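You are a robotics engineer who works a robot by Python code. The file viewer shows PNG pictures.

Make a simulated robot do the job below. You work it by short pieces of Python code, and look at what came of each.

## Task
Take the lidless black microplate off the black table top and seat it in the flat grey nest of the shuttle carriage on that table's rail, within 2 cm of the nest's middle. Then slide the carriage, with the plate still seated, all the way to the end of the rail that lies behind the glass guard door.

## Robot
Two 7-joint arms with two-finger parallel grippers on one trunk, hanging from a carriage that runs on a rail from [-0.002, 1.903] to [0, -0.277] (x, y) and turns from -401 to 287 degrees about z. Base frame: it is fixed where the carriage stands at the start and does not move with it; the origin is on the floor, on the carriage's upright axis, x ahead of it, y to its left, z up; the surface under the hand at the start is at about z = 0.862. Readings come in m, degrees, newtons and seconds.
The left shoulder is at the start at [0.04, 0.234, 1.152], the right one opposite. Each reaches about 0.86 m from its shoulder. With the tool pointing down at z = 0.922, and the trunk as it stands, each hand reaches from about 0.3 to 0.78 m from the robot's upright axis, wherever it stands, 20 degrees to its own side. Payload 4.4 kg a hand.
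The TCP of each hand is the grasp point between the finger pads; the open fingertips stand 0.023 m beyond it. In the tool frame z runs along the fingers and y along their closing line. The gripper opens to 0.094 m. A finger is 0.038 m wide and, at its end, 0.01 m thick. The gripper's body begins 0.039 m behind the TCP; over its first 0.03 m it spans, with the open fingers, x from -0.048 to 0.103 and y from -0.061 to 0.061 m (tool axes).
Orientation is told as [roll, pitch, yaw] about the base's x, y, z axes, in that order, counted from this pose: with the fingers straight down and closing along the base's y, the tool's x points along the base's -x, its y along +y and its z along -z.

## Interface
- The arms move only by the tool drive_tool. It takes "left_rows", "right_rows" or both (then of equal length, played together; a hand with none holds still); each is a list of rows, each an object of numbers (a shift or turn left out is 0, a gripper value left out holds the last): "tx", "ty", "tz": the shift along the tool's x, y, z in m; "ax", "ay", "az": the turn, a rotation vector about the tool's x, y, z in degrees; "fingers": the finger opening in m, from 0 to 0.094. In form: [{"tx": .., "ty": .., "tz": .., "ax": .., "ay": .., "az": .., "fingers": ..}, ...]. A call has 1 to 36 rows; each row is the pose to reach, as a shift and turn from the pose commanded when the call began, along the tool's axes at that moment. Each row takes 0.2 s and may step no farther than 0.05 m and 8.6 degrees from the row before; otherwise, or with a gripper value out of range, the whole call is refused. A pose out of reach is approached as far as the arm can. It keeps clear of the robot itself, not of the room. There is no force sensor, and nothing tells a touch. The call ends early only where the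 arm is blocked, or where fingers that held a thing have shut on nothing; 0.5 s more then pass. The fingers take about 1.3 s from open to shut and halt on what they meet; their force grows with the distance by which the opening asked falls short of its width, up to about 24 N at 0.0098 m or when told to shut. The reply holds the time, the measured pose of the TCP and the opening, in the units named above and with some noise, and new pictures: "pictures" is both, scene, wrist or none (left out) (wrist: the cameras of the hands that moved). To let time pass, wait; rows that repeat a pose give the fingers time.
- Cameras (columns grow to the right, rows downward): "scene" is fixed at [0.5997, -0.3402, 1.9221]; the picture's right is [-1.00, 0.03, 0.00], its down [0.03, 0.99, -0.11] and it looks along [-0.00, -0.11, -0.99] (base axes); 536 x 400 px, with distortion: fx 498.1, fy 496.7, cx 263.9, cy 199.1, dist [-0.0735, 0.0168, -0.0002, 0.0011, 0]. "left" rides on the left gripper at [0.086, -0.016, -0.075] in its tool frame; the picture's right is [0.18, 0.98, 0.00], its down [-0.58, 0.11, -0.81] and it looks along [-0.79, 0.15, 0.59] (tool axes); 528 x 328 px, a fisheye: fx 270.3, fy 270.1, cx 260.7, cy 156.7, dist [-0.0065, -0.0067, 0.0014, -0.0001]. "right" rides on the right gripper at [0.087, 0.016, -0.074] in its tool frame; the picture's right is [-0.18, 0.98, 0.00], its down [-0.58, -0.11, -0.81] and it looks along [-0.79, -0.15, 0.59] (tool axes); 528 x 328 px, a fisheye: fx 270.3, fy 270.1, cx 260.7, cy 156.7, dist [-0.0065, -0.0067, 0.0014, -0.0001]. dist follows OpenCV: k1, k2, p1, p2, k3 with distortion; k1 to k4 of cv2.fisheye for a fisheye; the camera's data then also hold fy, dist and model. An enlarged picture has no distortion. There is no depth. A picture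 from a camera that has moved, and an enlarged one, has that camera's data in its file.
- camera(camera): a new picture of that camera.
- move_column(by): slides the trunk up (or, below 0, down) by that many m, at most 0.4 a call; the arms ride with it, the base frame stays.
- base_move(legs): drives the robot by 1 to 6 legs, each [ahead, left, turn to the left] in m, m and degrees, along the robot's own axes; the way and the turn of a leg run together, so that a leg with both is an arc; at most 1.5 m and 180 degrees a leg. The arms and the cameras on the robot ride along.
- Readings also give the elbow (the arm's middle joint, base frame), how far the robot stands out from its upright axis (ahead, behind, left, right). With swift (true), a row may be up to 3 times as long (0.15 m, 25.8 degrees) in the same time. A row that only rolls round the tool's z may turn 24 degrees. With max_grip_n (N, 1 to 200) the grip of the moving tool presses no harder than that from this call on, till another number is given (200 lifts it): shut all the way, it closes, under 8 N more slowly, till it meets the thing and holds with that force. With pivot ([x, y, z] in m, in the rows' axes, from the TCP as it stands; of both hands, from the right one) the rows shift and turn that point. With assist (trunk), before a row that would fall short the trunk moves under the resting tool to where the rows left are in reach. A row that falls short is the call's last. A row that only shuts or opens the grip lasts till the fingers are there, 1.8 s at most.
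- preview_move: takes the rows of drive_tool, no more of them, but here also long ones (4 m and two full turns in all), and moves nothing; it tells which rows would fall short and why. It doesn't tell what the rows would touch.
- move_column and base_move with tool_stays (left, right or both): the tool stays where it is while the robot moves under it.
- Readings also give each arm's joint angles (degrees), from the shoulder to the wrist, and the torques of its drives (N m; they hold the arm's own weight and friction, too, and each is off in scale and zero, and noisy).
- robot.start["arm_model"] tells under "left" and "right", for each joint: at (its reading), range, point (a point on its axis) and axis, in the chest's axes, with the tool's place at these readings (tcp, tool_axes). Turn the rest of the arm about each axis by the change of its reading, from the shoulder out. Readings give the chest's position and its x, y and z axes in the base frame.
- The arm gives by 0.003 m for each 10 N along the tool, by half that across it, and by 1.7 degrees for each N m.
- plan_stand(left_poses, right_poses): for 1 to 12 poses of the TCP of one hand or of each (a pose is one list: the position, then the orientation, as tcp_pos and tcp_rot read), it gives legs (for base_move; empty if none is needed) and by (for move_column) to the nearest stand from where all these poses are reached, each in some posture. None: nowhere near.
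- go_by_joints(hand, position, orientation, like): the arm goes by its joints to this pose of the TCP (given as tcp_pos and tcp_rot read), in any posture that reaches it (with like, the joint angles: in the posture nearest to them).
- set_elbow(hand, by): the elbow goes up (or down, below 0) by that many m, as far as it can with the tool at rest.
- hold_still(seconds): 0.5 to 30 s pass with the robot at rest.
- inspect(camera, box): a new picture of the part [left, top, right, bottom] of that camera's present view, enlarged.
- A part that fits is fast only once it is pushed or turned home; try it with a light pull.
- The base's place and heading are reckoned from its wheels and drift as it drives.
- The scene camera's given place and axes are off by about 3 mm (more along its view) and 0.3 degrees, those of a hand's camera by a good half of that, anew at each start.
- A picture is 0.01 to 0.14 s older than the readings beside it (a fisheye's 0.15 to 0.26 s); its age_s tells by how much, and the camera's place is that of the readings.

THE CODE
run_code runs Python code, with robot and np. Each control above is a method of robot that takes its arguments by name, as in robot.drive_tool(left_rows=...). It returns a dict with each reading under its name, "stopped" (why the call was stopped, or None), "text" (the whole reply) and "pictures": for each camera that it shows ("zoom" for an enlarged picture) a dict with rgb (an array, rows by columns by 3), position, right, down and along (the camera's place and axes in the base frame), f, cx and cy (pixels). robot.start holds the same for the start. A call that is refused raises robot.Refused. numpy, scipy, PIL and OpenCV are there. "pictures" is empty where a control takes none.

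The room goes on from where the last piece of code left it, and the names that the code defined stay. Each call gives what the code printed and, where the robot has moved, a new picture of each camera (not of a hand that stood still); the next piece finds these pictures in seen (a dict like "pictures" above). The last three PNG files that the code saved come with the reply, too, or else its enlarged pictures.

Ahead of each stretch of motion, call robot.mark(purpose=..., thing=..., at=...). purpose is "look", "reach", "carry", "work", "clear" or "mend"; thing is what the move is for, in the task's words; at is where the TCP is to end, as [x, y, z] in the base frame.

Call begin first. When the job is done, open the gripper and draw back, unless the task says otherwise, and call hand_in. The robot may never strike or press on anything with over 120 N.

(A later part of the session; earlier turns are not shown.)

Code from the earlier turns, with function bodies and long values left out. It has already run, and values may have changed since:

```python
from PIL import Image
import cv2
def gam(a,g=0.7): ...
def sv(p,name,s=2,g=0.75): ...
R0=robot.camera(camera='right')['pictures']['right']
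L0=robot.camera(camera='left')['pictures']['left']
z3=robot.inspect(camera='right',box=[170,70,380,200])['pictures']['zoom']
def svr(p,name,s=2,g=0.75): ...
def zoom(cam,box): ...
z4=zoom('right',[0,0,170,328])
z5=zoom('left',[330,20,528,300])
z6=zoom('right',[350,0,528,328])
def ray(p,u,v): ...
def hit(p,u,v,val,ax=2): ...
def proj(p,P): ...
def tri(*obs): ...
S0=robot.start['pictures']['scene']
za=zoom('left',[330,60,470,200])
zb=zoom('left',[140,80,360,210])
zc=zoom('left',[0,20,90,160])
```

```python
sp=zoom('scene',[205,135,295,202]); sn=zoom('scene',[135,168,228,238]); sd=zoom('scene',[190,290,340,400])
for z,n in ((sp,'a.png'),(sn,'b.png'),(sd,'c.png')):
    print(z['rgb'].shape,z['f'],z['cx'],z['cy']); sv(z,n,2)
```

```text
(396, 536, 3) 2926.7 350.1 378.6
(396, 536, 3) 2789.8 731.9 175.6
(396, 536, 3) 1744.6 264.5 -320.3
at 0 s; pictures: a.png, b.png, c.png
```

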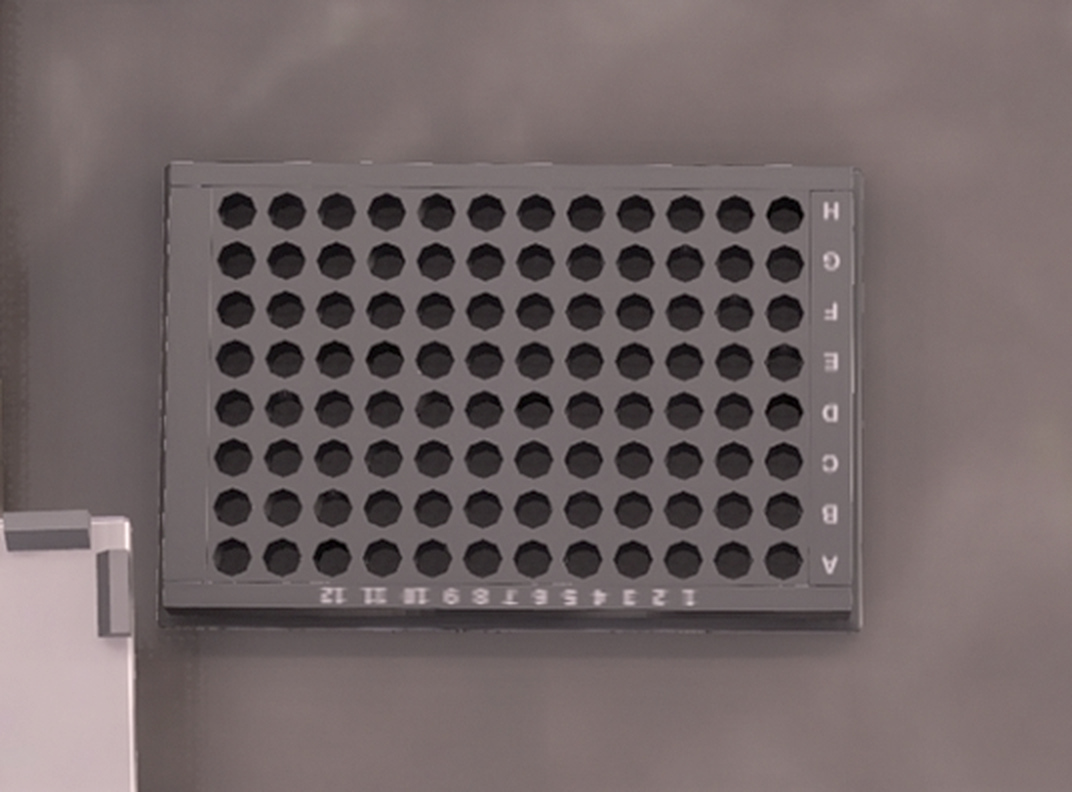

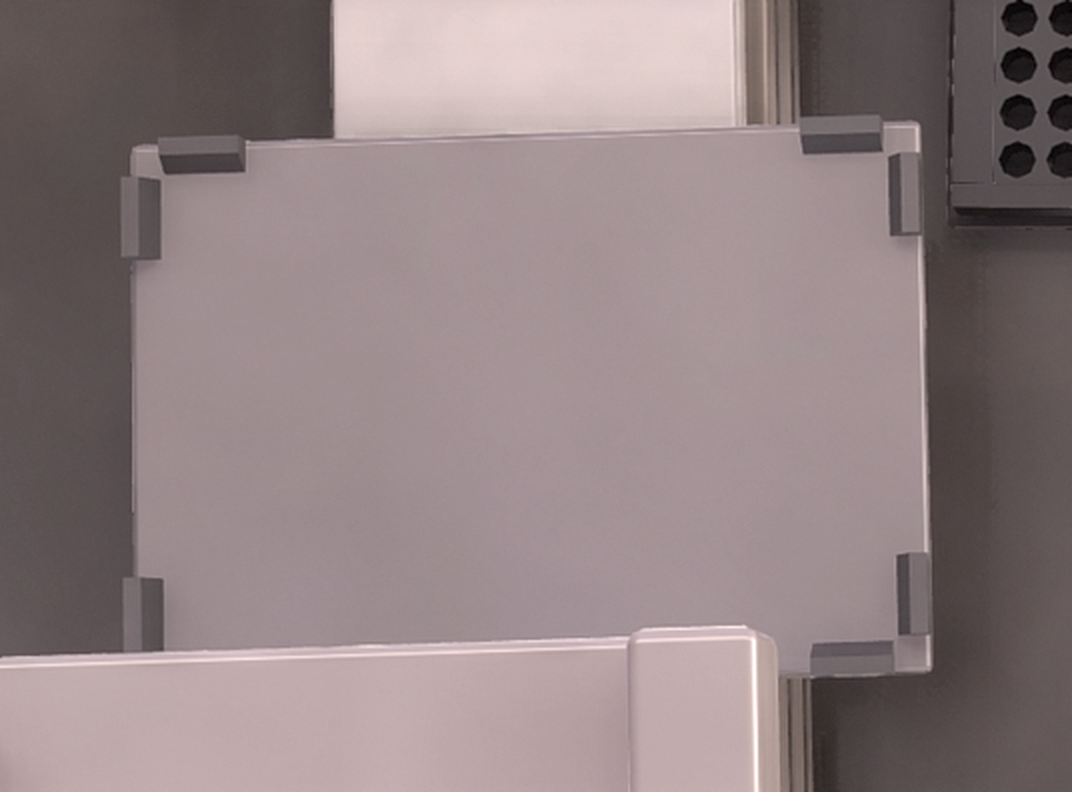

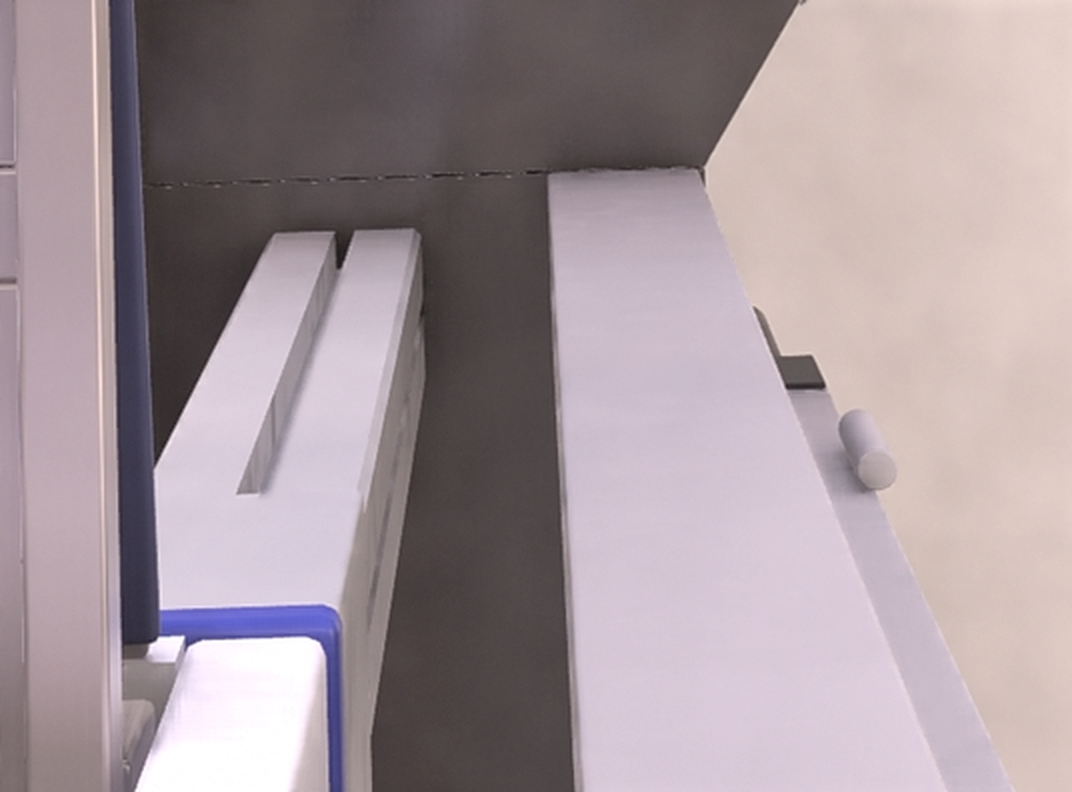

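```python
def o(p,U,V,s=2,rot=False):
    u=(U+.5)/s-.5; v=(V+.5)/s-.5
    if rot: u=p['rgb'].shape[1]-1-u; v=p['rgb'].shape[0]-1-v
    return (p,u,v)
W={'A1':[(784,560),(436,455),(784,787)],'H1':[(785,214),(215,480),(1031,838)],'A12':[(232,557),(499,687),(545,507)],'H12':[(237,211),(311,705),(739,538)]}
for k,(a,b,c) in W.items():
    A,B,C=o(sp,*a),o(z3,*b,2.5),o(zc,*c,2,True)
    print(k,tri(A,B),tri(A,C),tri(B,C),tri(A,B,C))
print('nest corners')
A,B,C=o(sn,919,123),o(z3,511,863,2.5),o(zc,636,380,2,True);print(tri(A,B),tri(A,C),tri(A,B,C))
A,B,C=o(sn,931,668),o(z3,828,837,2.5),o(zc,340,345,2,True);print(tri(A,B),tri(A,C),tri(A,B,C))
for n,uv in dict(post1a=(275,234),post1b=(417,230),post2a=(549,173),post2b=(703,168)).items():
    print(n,hit(*o(sd,*uv),0.862))
```

```text
A1 (array([ 0.58  , -0.4898,  0.8744]), [0.0006, 0.0006]) (array([ 0.5804, -0.4883,  0.8796]), [0.0003, 0.0003]) (array([ 0.5808, -0.4907,  0.876 ]), [0.0017, 0.0017]) (array([ 0.5801, -0.4896,  0.877 ]), [0.0008, 0.0018, 0.0019])
H1 (array([ 0.5776, -0.5534,  0.8744]), [0.0008, 0.0008]) (array([ 0.5783, -0.5515,  0.8791]), [0.0005, 0.0005]) (array([ 0.5792, -0.5548,  0.875 ]), [0.0017, 0.0017]) (array([ 0.578 , -0.553 ,  0.8766]), [0.0008, 0.0018, 0.0019])
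A12 (array([ 0.6796, -0.4936,  0.8747]), [0.0008, 0.0008]) (array([ 0.6797, -0.4919,  0.879 ]), [0.0004, 0.0004]) (array([ 0.6814, -0.4949,  0.875 ]), [0.0015, 0.0015]) (array([ 0.6798, -0.4934,  0.8765]), [0.0009, 0.0017, 0.0017])
H12 (array([ 0.6772, -0.5571,  0.8748]), [0.001, 0.001]) (array([ 0.6776, -0.5547,  0.8801]), [0.0007, 0.0007]) (array([ 0.6801, -0.5593,  0.8747]), [0.0019, 0.0019]) (array([ 0.6776, -0.5567,  0.8769]), [0.001, 0.0022, 0.0023])
nest corners
(array([ 0.6924, -0.4914,  0.9365]), [0.0003, 0.0003]) (array([ 0.6925, -0.4896,  0.9429]), [0.0008, 0.0008]) (array([ 0.6926, -0.4911,  0.9394]), [0.0007, 0.0025, 0.0029])
(array([ 0.6921, -0.3937,  0.9391]), [0.0001, 0.0001]) (array([ 0.6923, -0.3931,  0.9411]), [0.0006, 0.0006]) (array([ 0.6925, -0.3936,  0.9398]), [0.0005, 0.0008, 0.0012])
post1a [ 0.68   -0.1959  0.862 ]
post1b [ 0.6377 -0.1958  0.862 ]
post2a [ 0.5979 -0.2112  0.862 ]
post2b [ 0.552  -0.2112  0.862 ]
at 0 s; pictures: none, as the robot has not moved
```

```python
zt=0.8764
wl=np.array([hit(*o(sp,*W[k][0]),zt) for k in ('A1','H1','A12','H12')]);print(wl,wl.mean(0))
print('len',np.linalg.norm(wl[0]-wl[2]),np.linalg.norm(wl[0]-wl[1]),'yaw',np.degrees(np.arctan2(*(wl[2]-wl[0]+wl[3]-wl[1])[[1,0]])))
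print('top',np.array([hit(*o(sp,*uv),zt) for uv in [(171,161),(853,166),(850,610),(166,606)]]))
print('base',np.array([hit(*o(sp,*uv),0.864) for uv in [(861,630),(160,626)]]))
zn=0.9395
nc=np.array([hit(*o(sn,*uv),zn) for uv in [(919,123),(931,668),(133,147)]]);print('nest',nc)
print('guides inner base',np.array([hit(*o(sn,*uv),zn) for uv in [(161,173),(245,171),(802,153),(882,151),(889,155),(890,235),(897,554),(898,634),(161,178),(161,258),(163,578)]]))
print('guide top',np.array([hit(*o(sn,*uv),zn+.005) for uv in [(812,644),(892,642),(812,659),(892,656),(812,671)]]))
print('rail',[hit(S0,u,v,0.93) for u,v in [(163,0),(163,178),(197,0),(199,178)]])
# right wide pic
for n,uv in dict(railend=(908,535),).items(): print(n,hit(*o(z4,*uv,2.2,True),0.72,0))
print('far post', hit(*o(za,580,675,2,True),0.862),hit(*o(za,685,688,2,True),0.862),'table far edge',hit(*o(za,345,500,2,True),0.862),hit(*o(za,440,425,2,True),0.862))
print('rail seen',hit(*o(zb,113,555,2,True),0.93),hit(*o(zb,95,448,2,True),0.93),hit(*o(zb,910,648,2,True),0.93),hit(*o(zb,938,540,2,True),0.93))
print('rail bottom',hit(*o(zb,50,660,2,True),0.862))
print('beam',[hit(*o(zb,*uv,2,True),0.862) for uv in [(890,530),(905,460),(80,375)]])
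```

```text
[[ 0.5801 -0.4889  0.8764]
 [ 0.5779 -0.5522  0.8764]
 [ 0.6796 -0.4925  0.8764]
 [ 0.6773 -0.5559  0.8764]] [ 0.6287 -0.5224  0.8764]
len 0.09955770362977986 0.06340484882632753 yaw -2.09302614034888
top [[ 0.689  -0.5655  0.8764]
 [ 0.5652 -0.5607  0.8764]
 [ 0.5685 -0.4794  0.8764]
 [ 0.6917 -0.4839  0.8764]]
base [[ 0.5663 -0.4773  0.864 ]
 [ 0.6939 -0.482   0.864 ]]
nest [[ 0.6921 -0.4906  0.9395]
 [ 0.692  -0.3936  0.9395]
 [ 0.8319 -0.4906  0.9395]]
guides inner base [[ 0.827  -0.4858  0.9395]
 [ 0.8121 -0.4857  0.9395]
 [ 0.713  -0.4858  0.9395]
 [ 0.6988 -0.4857  0.9395]
 [ 0.6976 -0.485   0.9395]
 [ 0.6977 -0.4706  0.9395]
 [ 0.6976 -0.4139  0.9395]
 [ 0.6977 -0.3997  0.9395]
 [ 0.827  -0.4849  0.9395]
 [ 0.8271 -0.4705  0.9395]
 [ 0.8271 -0.4136  0.9395]]
guide top [[ 0.7123 -0.3981  0.9445]
 [ 0.6983 -0.3981  0.9445]
 [ 0.7123 -0.3955  0.9445]
 [ 0.6983 -0.3956  0.9445]
 [ 0.7124 -0.3934  0.9445]]
rail [array([ 0.798 , -0.8813,  0.93  ]), array([ 0.7988, -0.497 ,  0.93  ]), array([ 0.7254, -0.8783,  0.93  ]), array([ 0.7259, -0.4946,  0.93  ])]
railend [ 0.72   -1.2542  0.9206]
far post [0.6327 0.3504 0.862 ] [0.6345 0.3073 0.862 ] table far edge [0.6999 0.5175 0.862 ] [0.7525 0.5154 0.862 ]
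rail seen [0.7202 0.2043 0.93  ] [0.7943 0.2472 0.93  ] [ 0.7256 -0.1311  0.93  ] [ 0.7974 -0.1507  0.93  ]
rail bottom [0.7156 0.2469 0.862 ]
beam [array([ 0.8895, -0.1526,  0.862 ]), array([ 0.9577, -0.1674,  0.862 ]), array([0.9563, 0.3466, 0.862 ])]
at 0 s; pictures: none, as the robot has not moved
```

```python
print('post1 groove top',hit(*o(sd,250,493),-0.196,1),'blue',hit(*o(sd,330,607),-0.196,1),hit(*o(sd,330,640),-0.196,1))
print('right wide: post1 ', hit(*o(z4,240,338,2.2,True),-0.196,1),hit(*o(z4,128,140,2.2,True),-0.196,1),hit(*o(z4,60,15,2.2,True),-0.196,1),hit(*o(z4,280,182,2.2,True),-0.196,1))
for z in (1.3,1.4,1.5,1.6,1.7): print(z,hit(S0,200,224,z),hit(S0,53,230,z),hit(S0,32,146,z),hit(S0,53,157,z))
outs=[]
for box in ([400,180,528,328],[440,230,560,380],[0,150,110,328]):
    try:
        z=zoom('right',box); outs.append(z); print(z['f'],z['cx'],z['cy'])
    except Exception as e: print(e)
for z,n in zip(outs,'abc'): svr(z,n+'.png',2)
```

```text
post1 groove top [ 0.6586 -0.196   1.2238] blue [ 0.6378 -0.196   1.316 ] [ 0.6365 -0.196   1.3378]
right wide: post1  [ 0.6246 -0.196   1.2325] [ 0.6228 -0.196   1.3184] [ 0.6239 -0.196   1.3545] [ 0.7911 -0.196   1.3624]
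1.3 [ 0.6786 -0.3786  1.3   ] [ 0.8658 -0.3764  1.3   ] [ 0.8955 -0.4861  1.3   ] [ 0.8673 -0.4706  1.3   ]
1.4 [ 0.6659 -0.3725  1.4   ] [ 0.823  -0.3706  1.4   ] [ 0.848  -0.4627  1.4   ] [ 0.8243 -0.4496  1.4   ]
1.5 [ 0.6532 -0.3663  1.5   ] [ 0.7802 -0.3648  1.5   ] [ 0.8004 -0.4392  1.5   ] [ 0.7813 -0.4287  1.5   ]
1.6 [ 0.6405 -0.3601  1.6   ] [ 0.7375 -0.359   1.6   ] [ 0.7529 -0.4158  1.6   ] [ 0.7382 -0.4077  1.6   ]
1.7 [ 0.6279 -0.3539  1.7   ] [ 0.6947 -0.3531  1.7   ] [ 0.7053 -0.3923  1.7   ] [ 0.6952 -0.3868  1.7   ]
257.7 -24.8 -24.8
560 is not a number from 0 to 528
241.9 518.6 9.0
at 0 s; pictures: a.png, b.png
```

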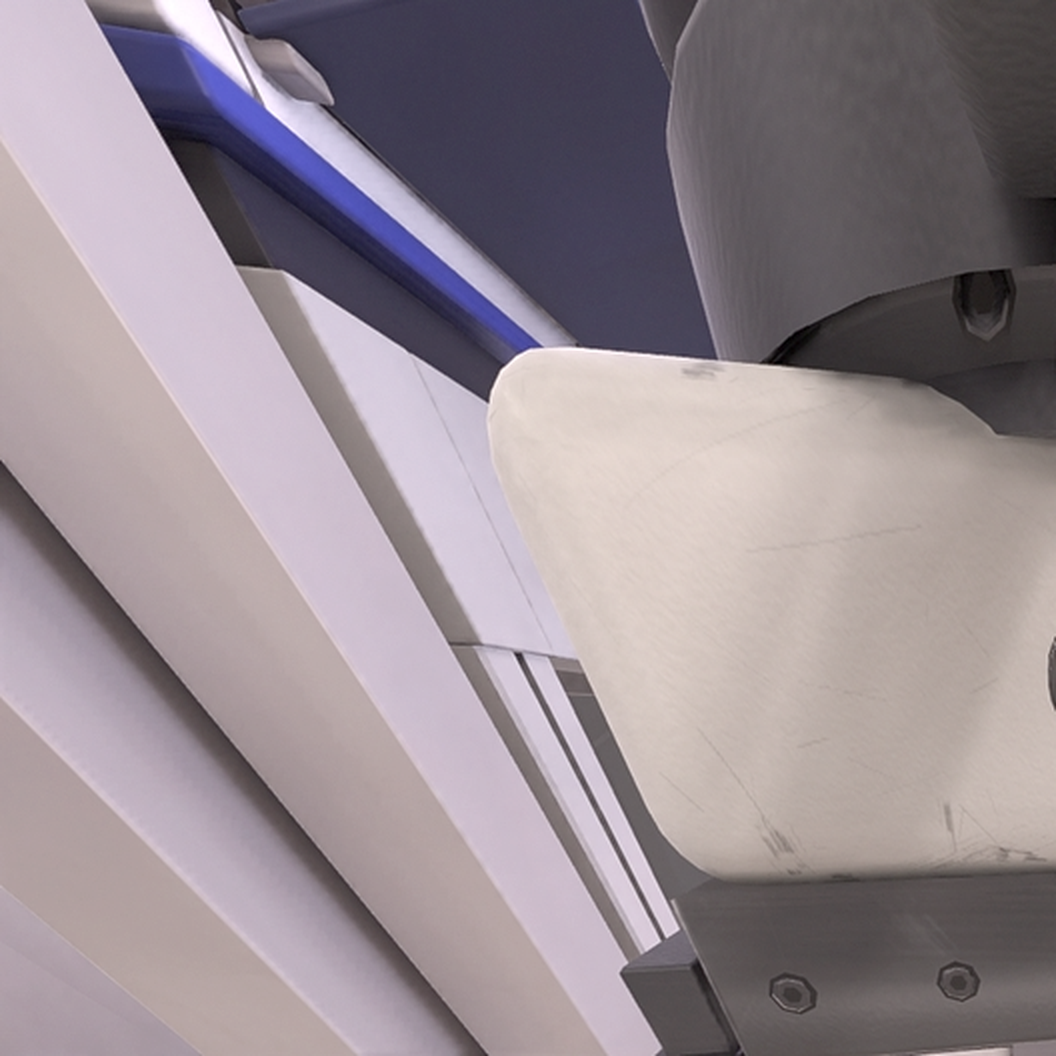

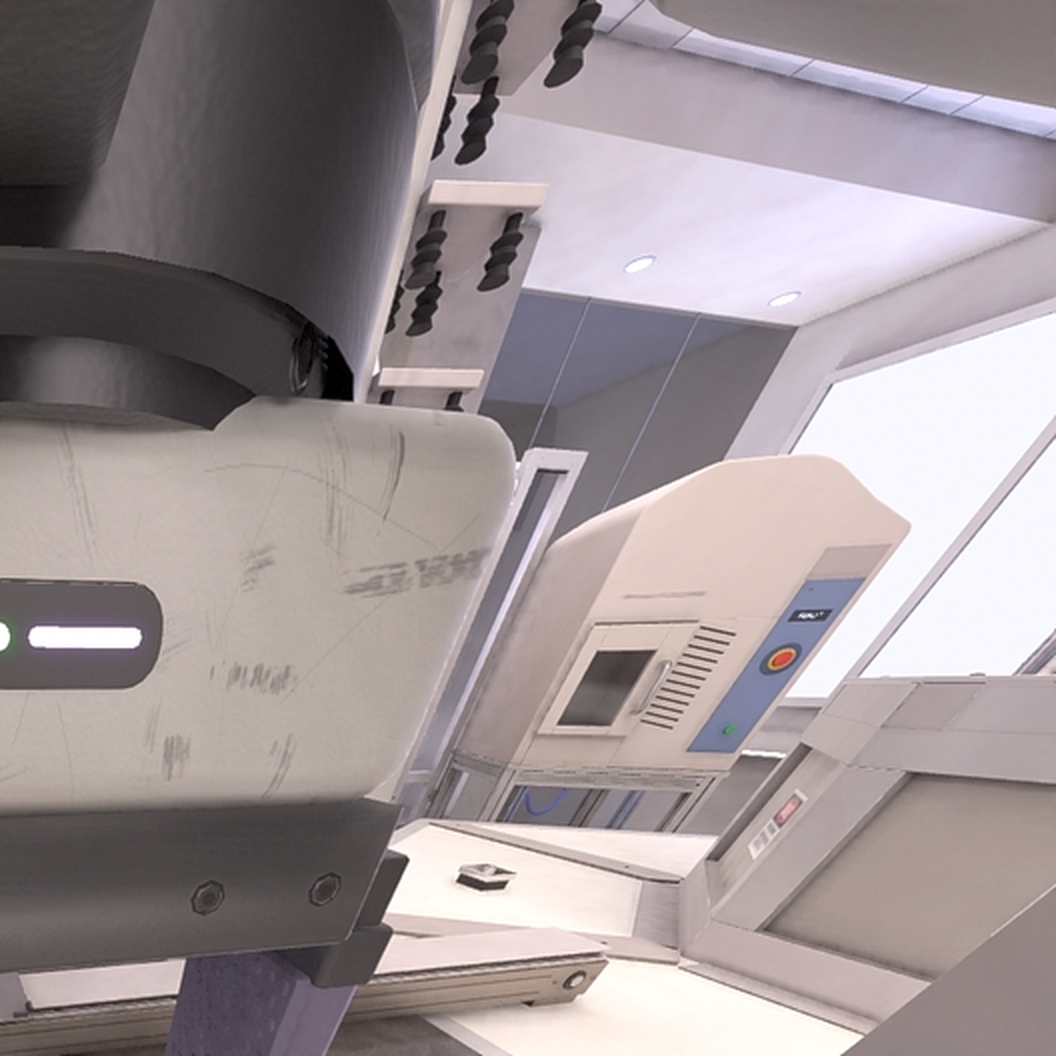

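```python
from scipy.spatial.transform import Rotation as Rot
from scipy.optimize import least_squares, minimize
AM=robot.start['arm_model']
R_down=np.diag([-1.,1,-1])
def Rtool(rpy): return Rot.from_euler('xyz',rpy,degrees=True).as_matrix()@R_down
def rpy_of(R): return Rot.from_matrix(R@R_down.T).as_euler('xyz',degrees=True)
def rodr(a,t):
    K=np.array([[0,-a[2],a[1]],[a[2],0,-a[0]],[-a[1],a[0],0]]);return np.eye(3)+np.sin(t)*K+(1-np.cos(t))*K@K
def fk(q,hand='right',chest=(0,0,1.1513),head=0):
    m=AM[hand];R=rodr([0,0,1],np.radians(head));t=np.array(chest,float);pts=[]
    for i in range(7):
        p=np.array(m['point'][i]);a=np.array(m['axis'][i]);a=a/np.linalg.norm(a)
        pts.append(R@p+t)
        Ri=rodr(a,np.radians(q[i]-m['at'][i]))
        t=t+R@(p-Ri@p);R=R@Ri
    return R@np.array(m['tcp'])+t,R@np.array(m['tool_axes']).T,np.array(pts)
print(fk(robot.start['right_joint angles']))
zh=zoom('left',[470,70,528,170]);svr(zh,'a.png',2)
print(robot.plan_stand(right_poses=[[0.6287,-0.5224,0.888,0,0,-2],[0.762,-0.442,0.966,0,0,0]])['text'])
print(hit(*o(z5,220,610,2.2,True),0.535,0),hit(*o(z5,297,688,2.2,True),0.535,0),hit(*o(z5,683,747,2.2,True),0.535,0),hit(*o(z5,715,768,2.2,True),0.535,0))
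print('hinge',tri(o(sd,877,470),o(z5,778,695,2.2,True),o(z4,252,612,2.2,True)))
print('frame right',tri((S0,346,50),o(z4,880,625,2.2,True)),tri((S0,421,88),o(z4,1040,835,2.2,True)),hit(S0,335,80,.862),hit(S0,398,112,.862))
```

```text
(array([ 0.3881, -0.4187,  1.1314]), array([[-1.    , -0.0009, -0.0007],
       [-0.0009,  1.    , -0.0018],
       [ 0.0007, -0.0018, -1.    ]]), array([[ 0.04  , -0.1614,  1.1513],
       [ 0.04  , -0.2344,  1.1513],
       [ 0.0654, -0.3437,  1.1466],
       [ 0.152 , -0.5931,  1.1499],
       [ 0.2404, -0.5538,  1.1995],
       [ 0.3882, -0.4184,  1.2934],
       [ 0.3881, -0.4185,  1.2384]]))
legs: [[0.0002, -0.224, 0.0], [0.0, 0.0, 60.0]]
by: 0.0
[0.535  0.4972 1.021 ] [0.535  0.5128 0.8346] [ 0.535  -0.122   0.8918] [ 0.535  -0.1717  0.8513]
hinge (array([ 0.5194, -0.1621,  1.0493]), [0.0019, 0.0019, 0.0015])
frame right (array([ 0.431 , -0.7201,  1.0176]), [0.0009, 0.0009]) (array([ 0.2935, -0.6403,  1.0198]), [0.0006, 0.0006]) [ 0.431  -0.7155  0.862 ] [ 0.2958 -0.6389  0.862 ]
at 0 s; pictures: scene, a.png
```

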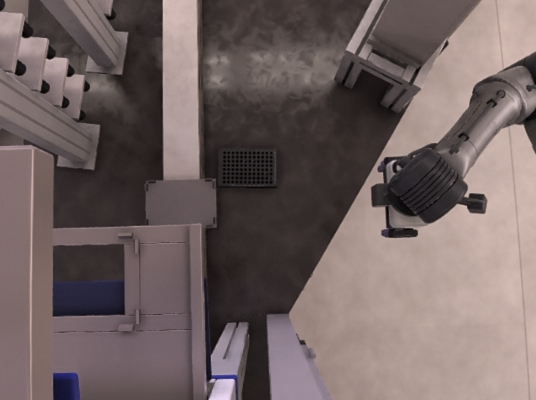

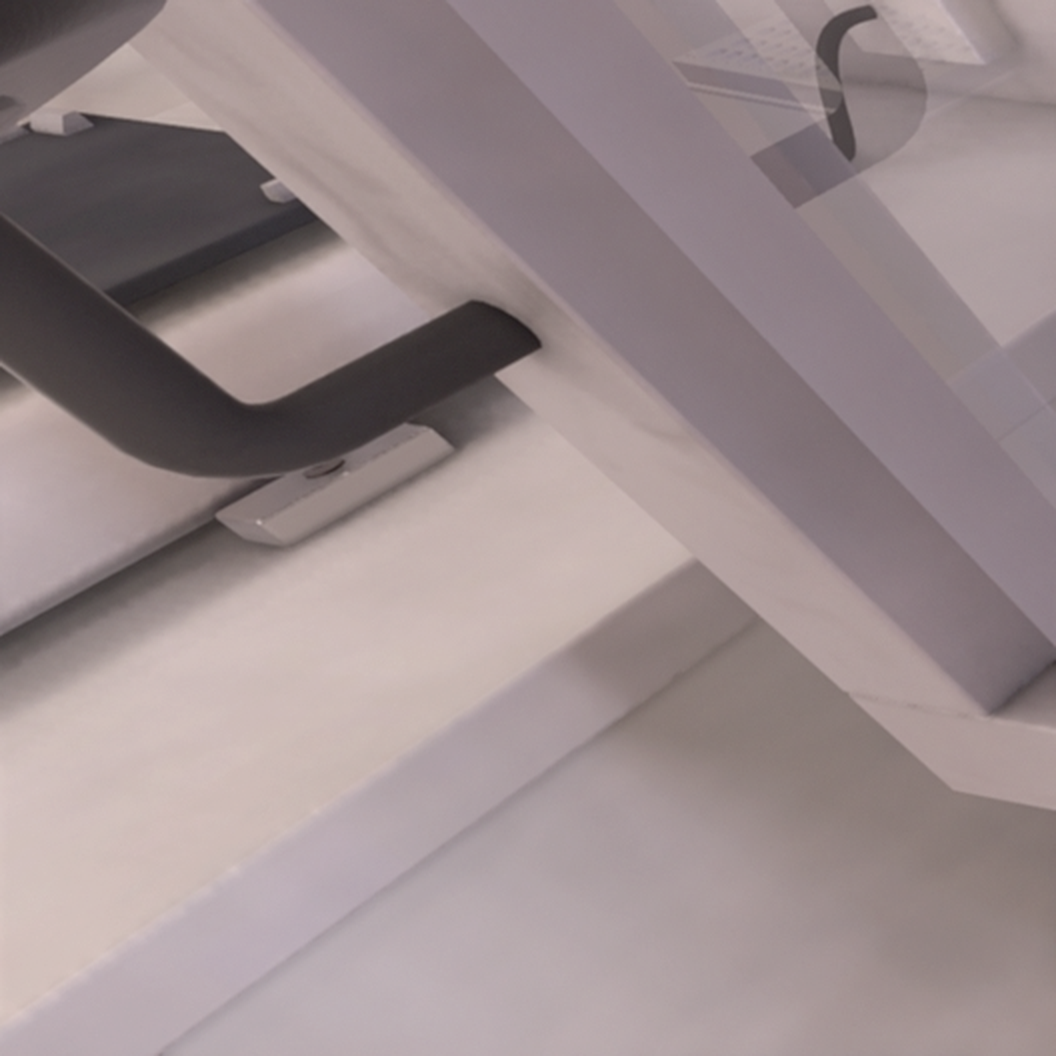

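```python
sa=zoom('scene',[330,20,536,250]); sv(sa,'a.png',2); print(sa['f'])
sb=zoom('scene',[0,0,200,190]); sv(sb,'b.png',2)
zl=zoom('left',[0,100,130,260]); svr(zl,'c.png',2)
print(hit(*o(z5,335,945,2.2,True),0.0),hit(*o(z5,408,788,2.2,True),0.0),hit(*o(z5,290,990,2.2,True),0.1),hit(*o(z5,0,845,2.2,True),0.85),hit(*o(z5,245,650,2.2,True),0.85))
```

```text
831.4
[0.2419 0.6493 0.    ] [ 0.5999  0.6975 -0.    ] [0.1777 0.644  0.1   ] [0.3097 0.625  0.85  ] [0.5763 0.6725 0.85  ]
at 0 s; pictures: a.png, b.png, c.png
```

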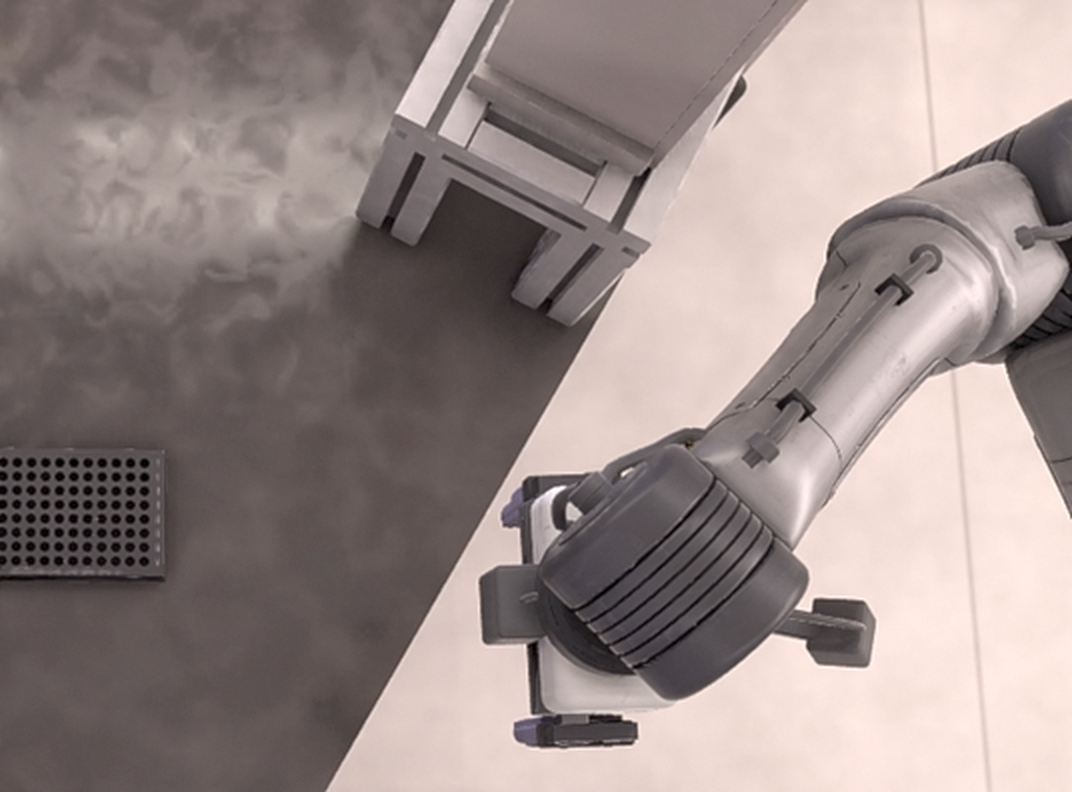

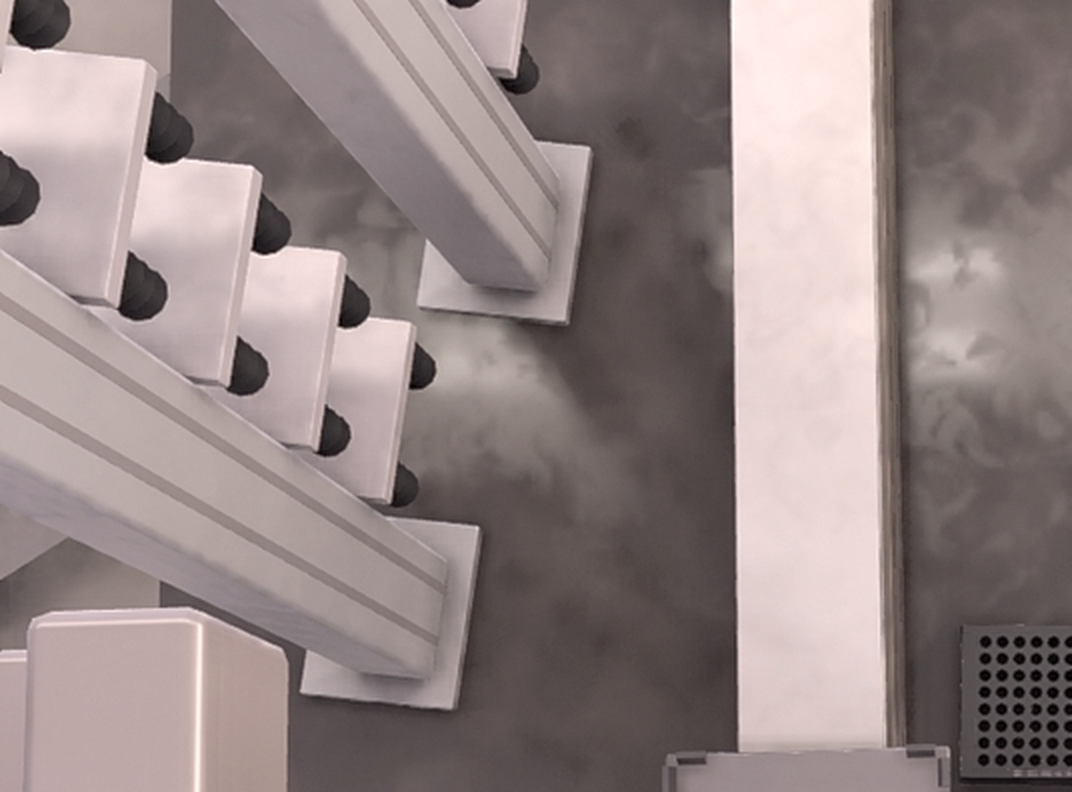

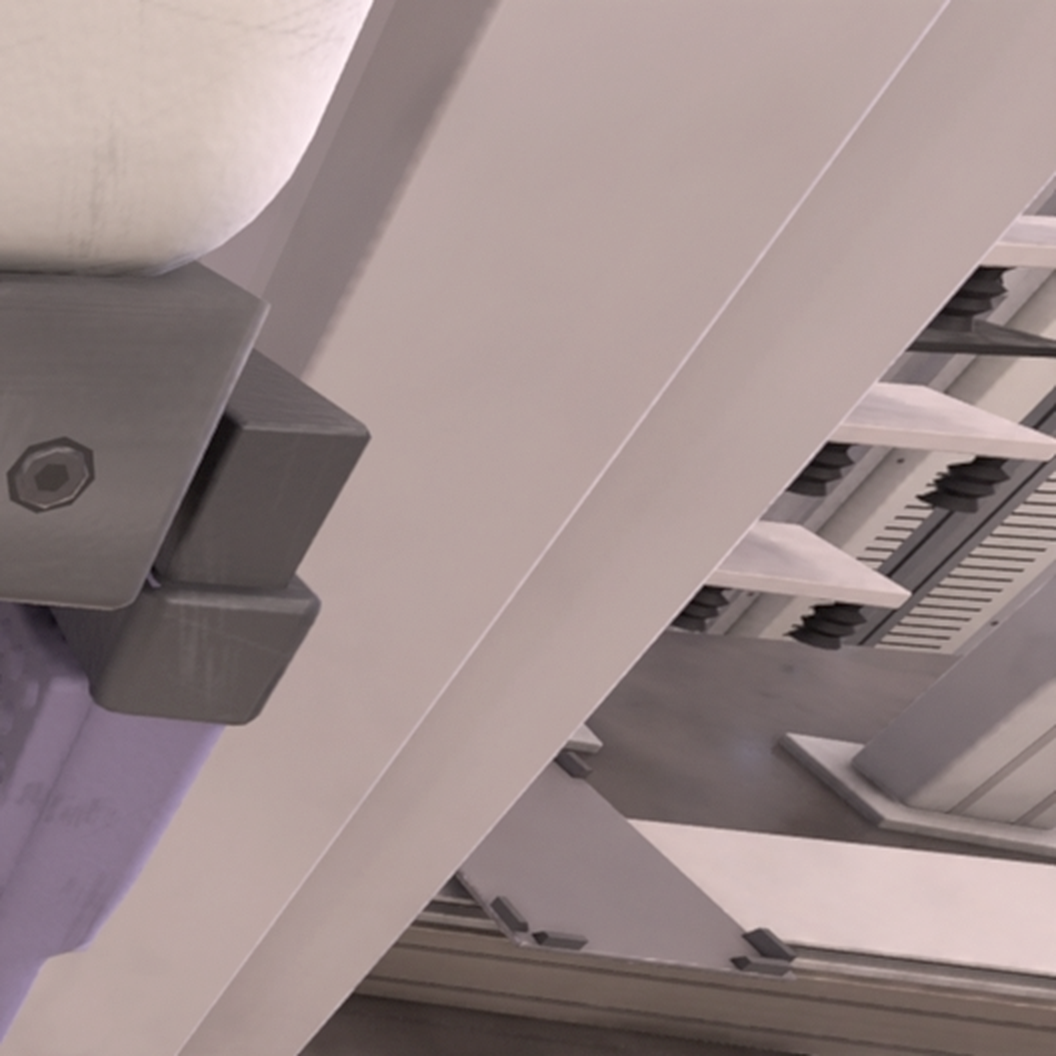

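```python
def meas(hand='right',n=8):
    rs=[robot.camera(camera=hand) for _ in range(n)]
    if hand+'_tcp_pos' not in rs[0]: print(rs[0]['text']); return None
    return np.mean([r[hand+'_tcp_pos'] for r in rs],0),np.mean([r[hand+'_tcp_rot'] for r in rs],0),rs[-1]
m=meas(); print(m and (m[0],m[1],m[2]['text']))
cmd={'right':[np.array([0.388,-0.4185,1.1325]),Rtool([0,0,0])]}
def mkrows(poses,hand='right'):
    p0,R0_=cmd[hand];rows=[]
    for ps in poses:
        p,R=ps[0],ps[1]
        t=R0_.T@(np.array(p)-p0);a=Rot.from_matrix(R0_.T@R).as_rotvec(degrees=True)
        r=dict(tx=t[0],ty=t[1],tz=t[2],ax=a[0],ay=a[1],az=a[2]);r={k:float(v) for k,v in r.items()}
        if len(ps)>2 and ps[2] is not None: r['fingers']=float(ps[2])
        rows.append(r)
    return rows
print(robot.preview_move(right_rows=mkrows([([0.6287,-0.5224,0.94],Rtool([0,0,-2.1])),([0.6287,-0.5224,0.888],Rtool([0,0,-2.1])),([0.6287,-0.5224,1.0],Rtool([0,0,-2.1])),([0.69,-0.46,1.0],Rtool([0,0,0])),([0.762,-0.442,1.0],Rtool([0,0,0]))]))['text'])
```

```text
taken
None
right hand would fall short: row 5 (row 5: the arm is stretched; short by 0.057 m and 0.0 degrees; no clear posture reaches the last pose from here; with assist the robot looks for a place from which the rows are in reach)
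at 0 s; pictures: scene
```

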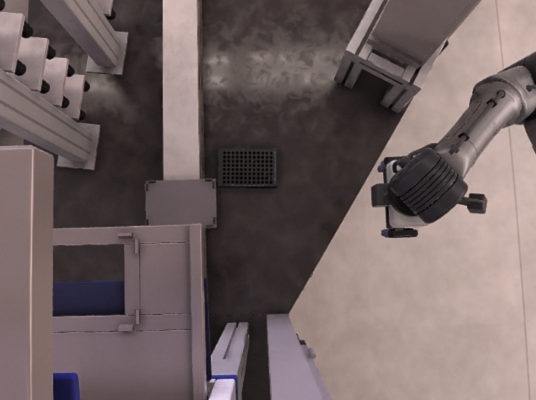

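```python
from scipy.spatial.transform import Slerp
from math import comb
def ease(s): return s*s*(3-2*s)
def path(ctrl,R1,n,hand='right',fingers=None,f0=None):
    p0,R0_=cmd[hand];P=np.array([p0]+list(ctrl),float);k=len(P)-1
    sl=Slerp([0,1],Rot.from_matrix([R0_,R1]));out=[]
    for i in range(1,n+1):
        s=ease(i/n);p=sum(comb(k,j)*s**j*(1-s)**(k-j)*P[j] for j in range(k+1))
        out.append((p,sl(s).as_matrix(),fingers))
    return out
log=[]
def go(poses,hand='right',**kw):
    r=robot.drive_tool(**{hand+'_rows':mkrows(poses,hand)},**kw)
    cmd[hand]=[np.array(poses[-1][0],float),poses[-1][1]]
    log.append(r); show(r,hand); return r
def show(r,hand='right'):
    print('stopped:',r['stopped'],'t',r['time_s'])
    for k in (hand+'_tcp_pos',hand+'_tcp_rot',hand+'_width',hand+'_joint angles',hand+'_joint torques',hand+'_elbow','robot x, y, heading','chest position'): print(' ',k,r[k])
robot.mark(purpose='reach',thing='lidless black microplate',at=[0.6287,-0.5224,0.888])
r=go(path([[0.6287,-0.5224,1.06],[0.6287,-0.5224,0.925]],Rtool([0,0,-2.1]),12),pictures='wrist')
print(r['text'])
rp=zoom('right',[120,20,420,200]); sv(rp,'a.png',2)
```

```text
stopped: None t 2.9
  right_tcp_pos [0.6282, -0.5241, 0.9236]
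  right_tcp_rot [0.0, -0.1, -1.8]
  right_width 0.0938
  right_joint angles [73.7, 48.3, -67.3, 50.9, 75.0, -91.0, 2.3]
  right_joint torques [21.68, 5.24, 6.49, 1.04, -0.17, 0.15, 0.0]
  right_elbow [0.3021, -0.4923, 1.0887]
  robot x, y, heading [-0.0031, 0.0014, 0.1]
  chest position [-0.0, -0.0001, 1.1514]
time_s: 2.9
left_tcp_pos: [0.4483, -0.0054, 1.1897]
left_tcp_rot: [0.0, 0.0, 0.0]
left_width: 0.0939
left_joint angles: [96.7, 12.3, -65.1, 96.5, 100.5, -115.2, 88.0]
left_joint torques: [21.43, 2.53, 10.05, -2.35, -0.14, 0.09, 0.01]
left_elbow: [0.4105, 0.2871, 1.2065]
right_tcp_pos: [0.6282, -0.5241, 0.9236]
right_tcp_rot: [0.0, -0.1, -1.8]
right_width: 0.0938
right_joint angles: [73.7, 48.3, -67.3, 50.9, 75.0, -91.0, 2.3]
right_joint torques: [21.68, 5.24, 6.49, 1.04, -0.17, 0.15, 0.0]
right_elbow: [0.3021, -0.4923, 1.0887]
right joints allow a turn about the tool's z of: [170.0, -170.0]
trunk travel left (down, up): [-0.289, 0.481]
robot x, y, heading: [-0.0031, 0.0014, 0.1]
stands out: [0.678, 0.094, 0.357, 0.585]
chest position: [-0.0, -0.0001, 1.1514]
chest axes: [[1.0, 0.0, -0.0001], [0.0, 1.0, 0.0001], [0.0001, -0.0001, 1.0]]
at 3 s; pictures: scene, right, a.png
```

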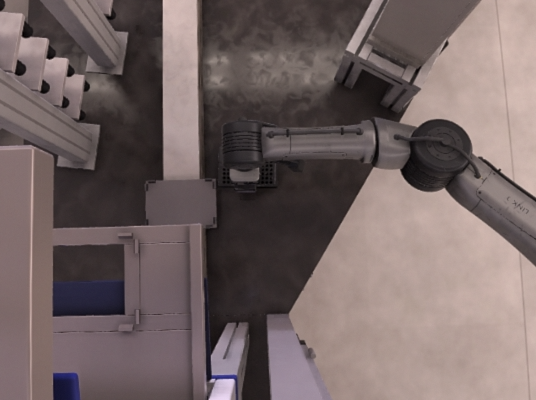

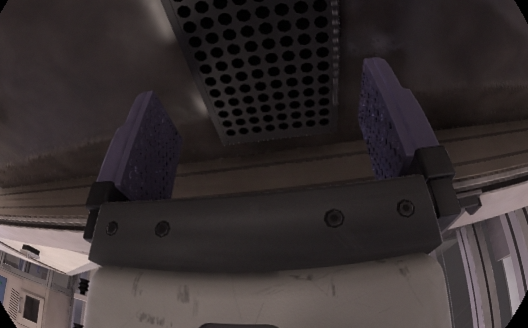

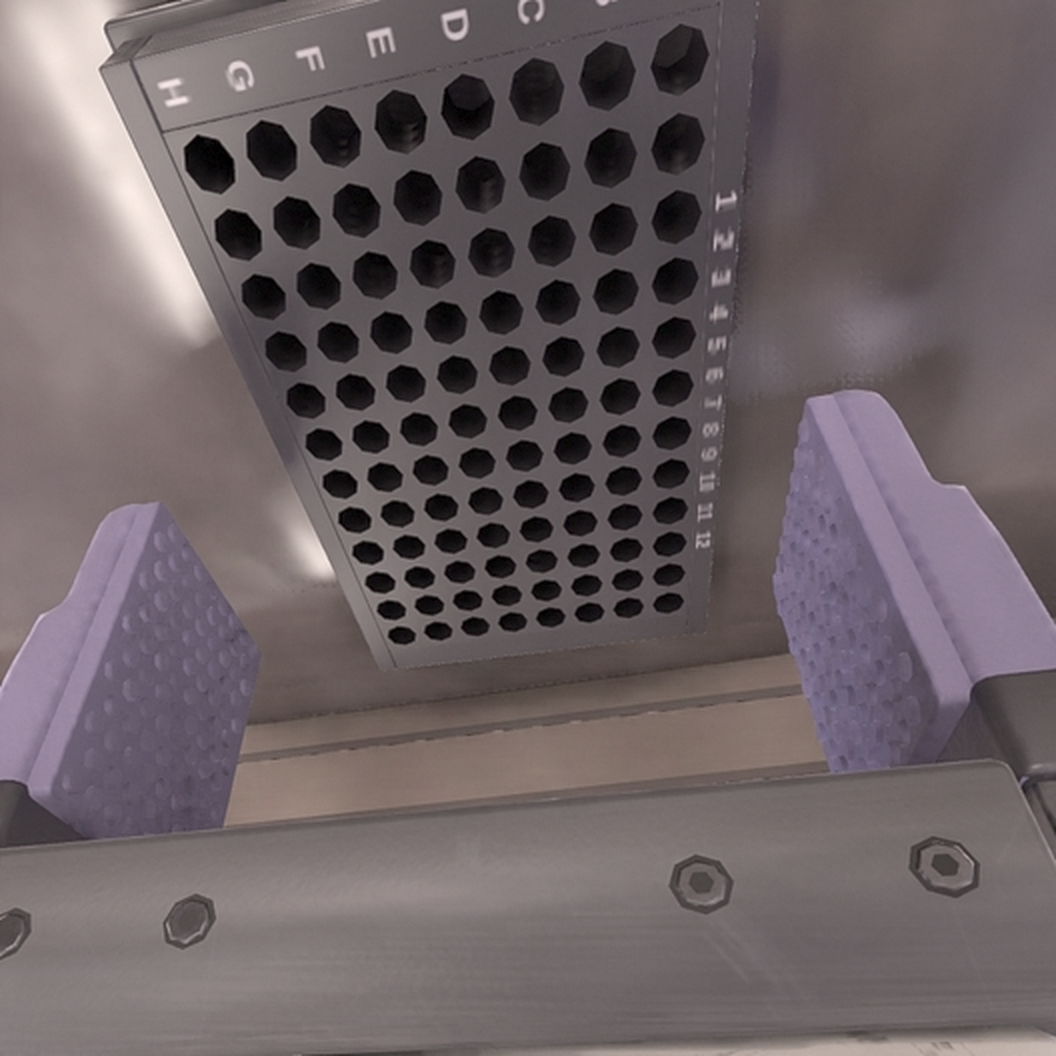

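```python
def pnp(obs,model,x0):
    p=obs[0][0];uv=np.array([[a[1],a[2]] for a in obs])
    def f(x): return (proj(p,Rot.from_euler('xyz',x[3:],degrees=True).apply(model)+x[:3])-uv).ravel()
    s=least_squares(f,x0,x_scale=[.001]*3+[1]*3);return s.x,np.abs(s.fun).max()
def well(r,c): return [(c-6.5)*.009,(3.5-'ABCDEFGH'.index(r))*.009,0]
ob={('A',1):(679,60),('H',1):(209,164),('A',12):(668,602),('H',12):(401,636),('A',6):(673,387),('H',6):(323,444),('D',1):(468,106),('D',12):(550,617)}
x,e=pnp([o(rp,*v) for v in ob.values()],np.array([well(*k) for k in ob]),[.63,-.52,.876,0,0,0]);print(x,e)
tp=np.array(r['right_tcp_pos']);Rt=Rtool(r['right_tcp_rot'])
def toolcam(p,tp,Rt):
    q=dict(p);q['position']=Rt.T@(p['position']-tp)
    for k in('right','down','along'):q[k]=Rt.T@p[k]
    return q
tc=toolcam(rp,tp,Rt);print(tc['position'],tc['along'],tc['right'])
for uv in [(159,503),(261,655),(808,398),(773,580)]: print(hit(*o(tc,*uv),0.023))
rc=zoom('right',[430,150,528,260]); svr(rc,'a.png',2)
rw=zoom('right',[0,0,528,328]); svr(rw,'b.png',2.2)
```

```text
[ 0.6247 -0.5207  0.8781 -0.5187  0.0261 -2.388 ] 0.3645598326567665
[ 0.0856  0.0171 -0.0753] [-0.7924 -0.1511  0.591 ] [-0.1859  0.9825  0.002 ]
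[ 0.0172 -0.0498  0.023 ]
[-0.0217 -0.0497  0.023 ]
[0.0173 0.0504 0.023 ]
[-0.0189  0.0496  0.023 ]
at 3 s; pictures: a.png, b.png
```

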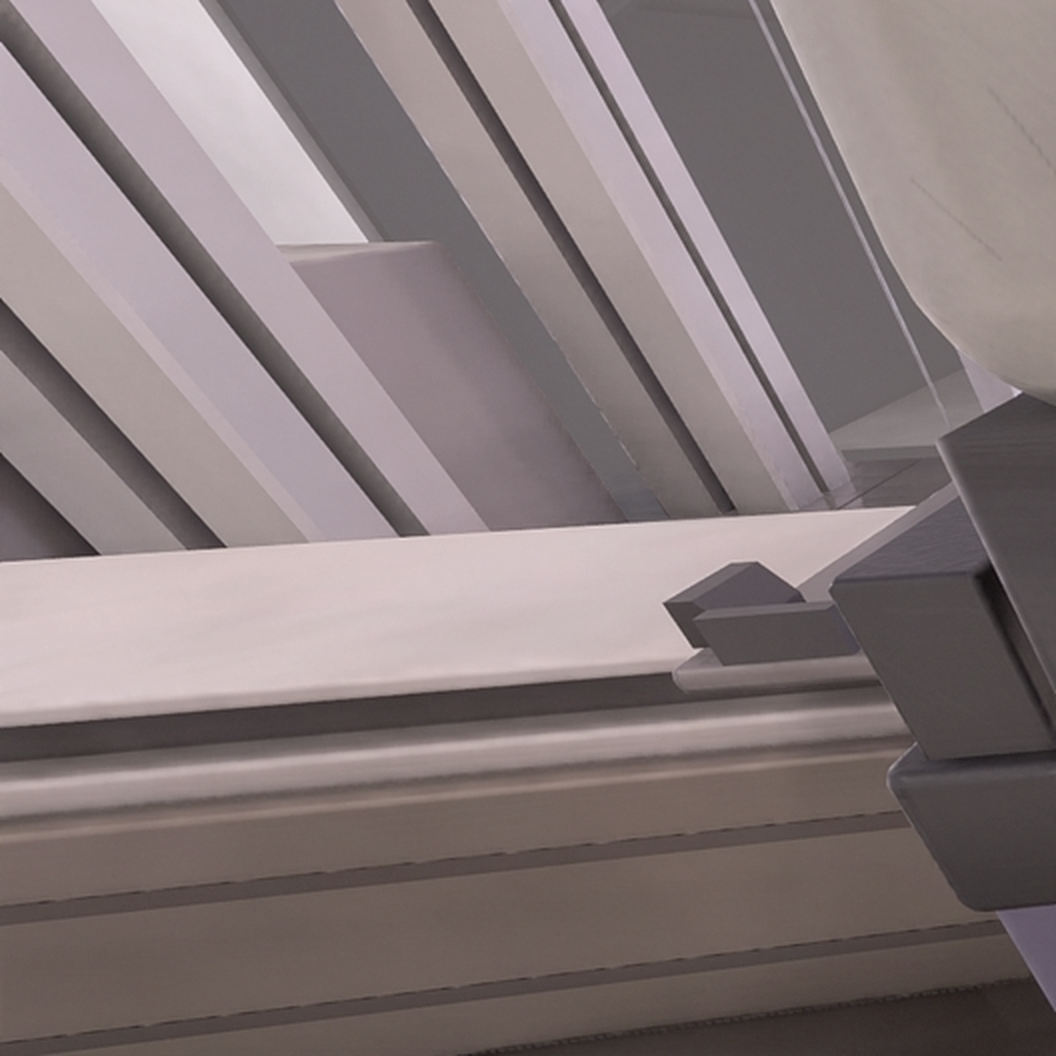

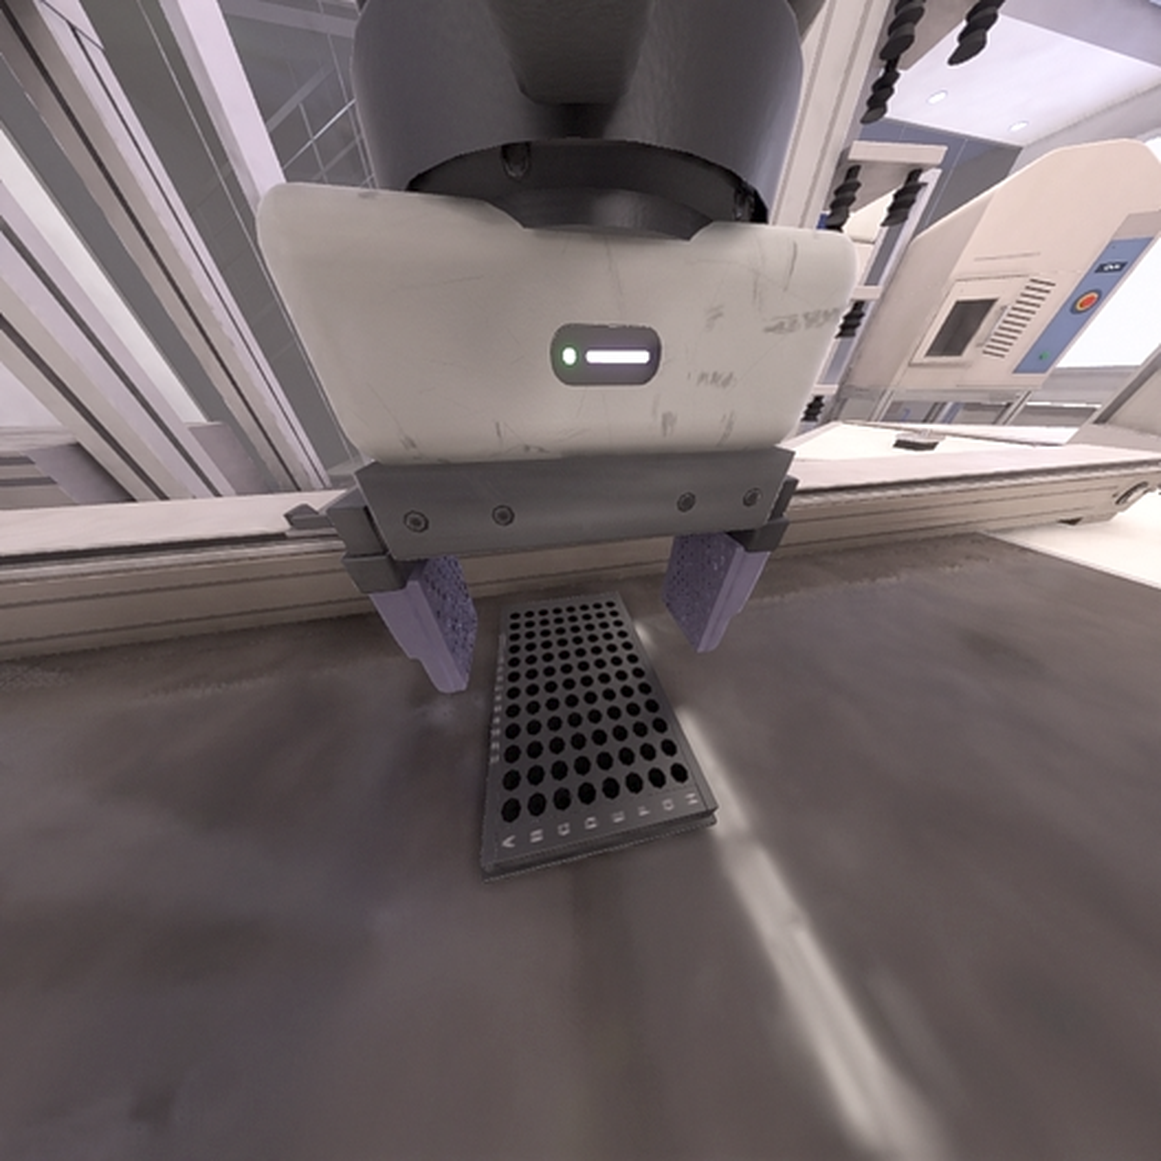

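```python
Rg=Rtool([0,0,-2.5]);pg=np.array([0.626,-0.5203,0.8895])
ps=path([[0.626,-0.5203,0.915],pg],Rg,5)+[(pg,Rg,None),(pg,Rg,0.0)]
r=go(ps,max_grip_n=16,pictures='wrist')
rp2=zoom('right',[110,0,430,200]); sv(rp2,'a.png',2)
```

```text
stopped: None t 5.4
  right_tcp_pos [0.6266, -0.5214, 0.8898]
  right_tcp_rot [-0.1, -0.1, -2.3]
  right_width 0.0808
  right_joint angles [70.2, 47.8, -66.9, 50.9, 74.6, -87.8, 3.0]
  right_joint torques [21.38, 5.82, 6.49, 1.28, -0.07, 0.19, -0.01]
  right_elbow [0.2977, -0.4915, 1.0712]
  robot x, y, heading [-0.0031, 0.0014, 0.1]
  chest position [0.0001, -0.0002, 1.1514]
at 5 s; pictures: scene, right, a.png
```

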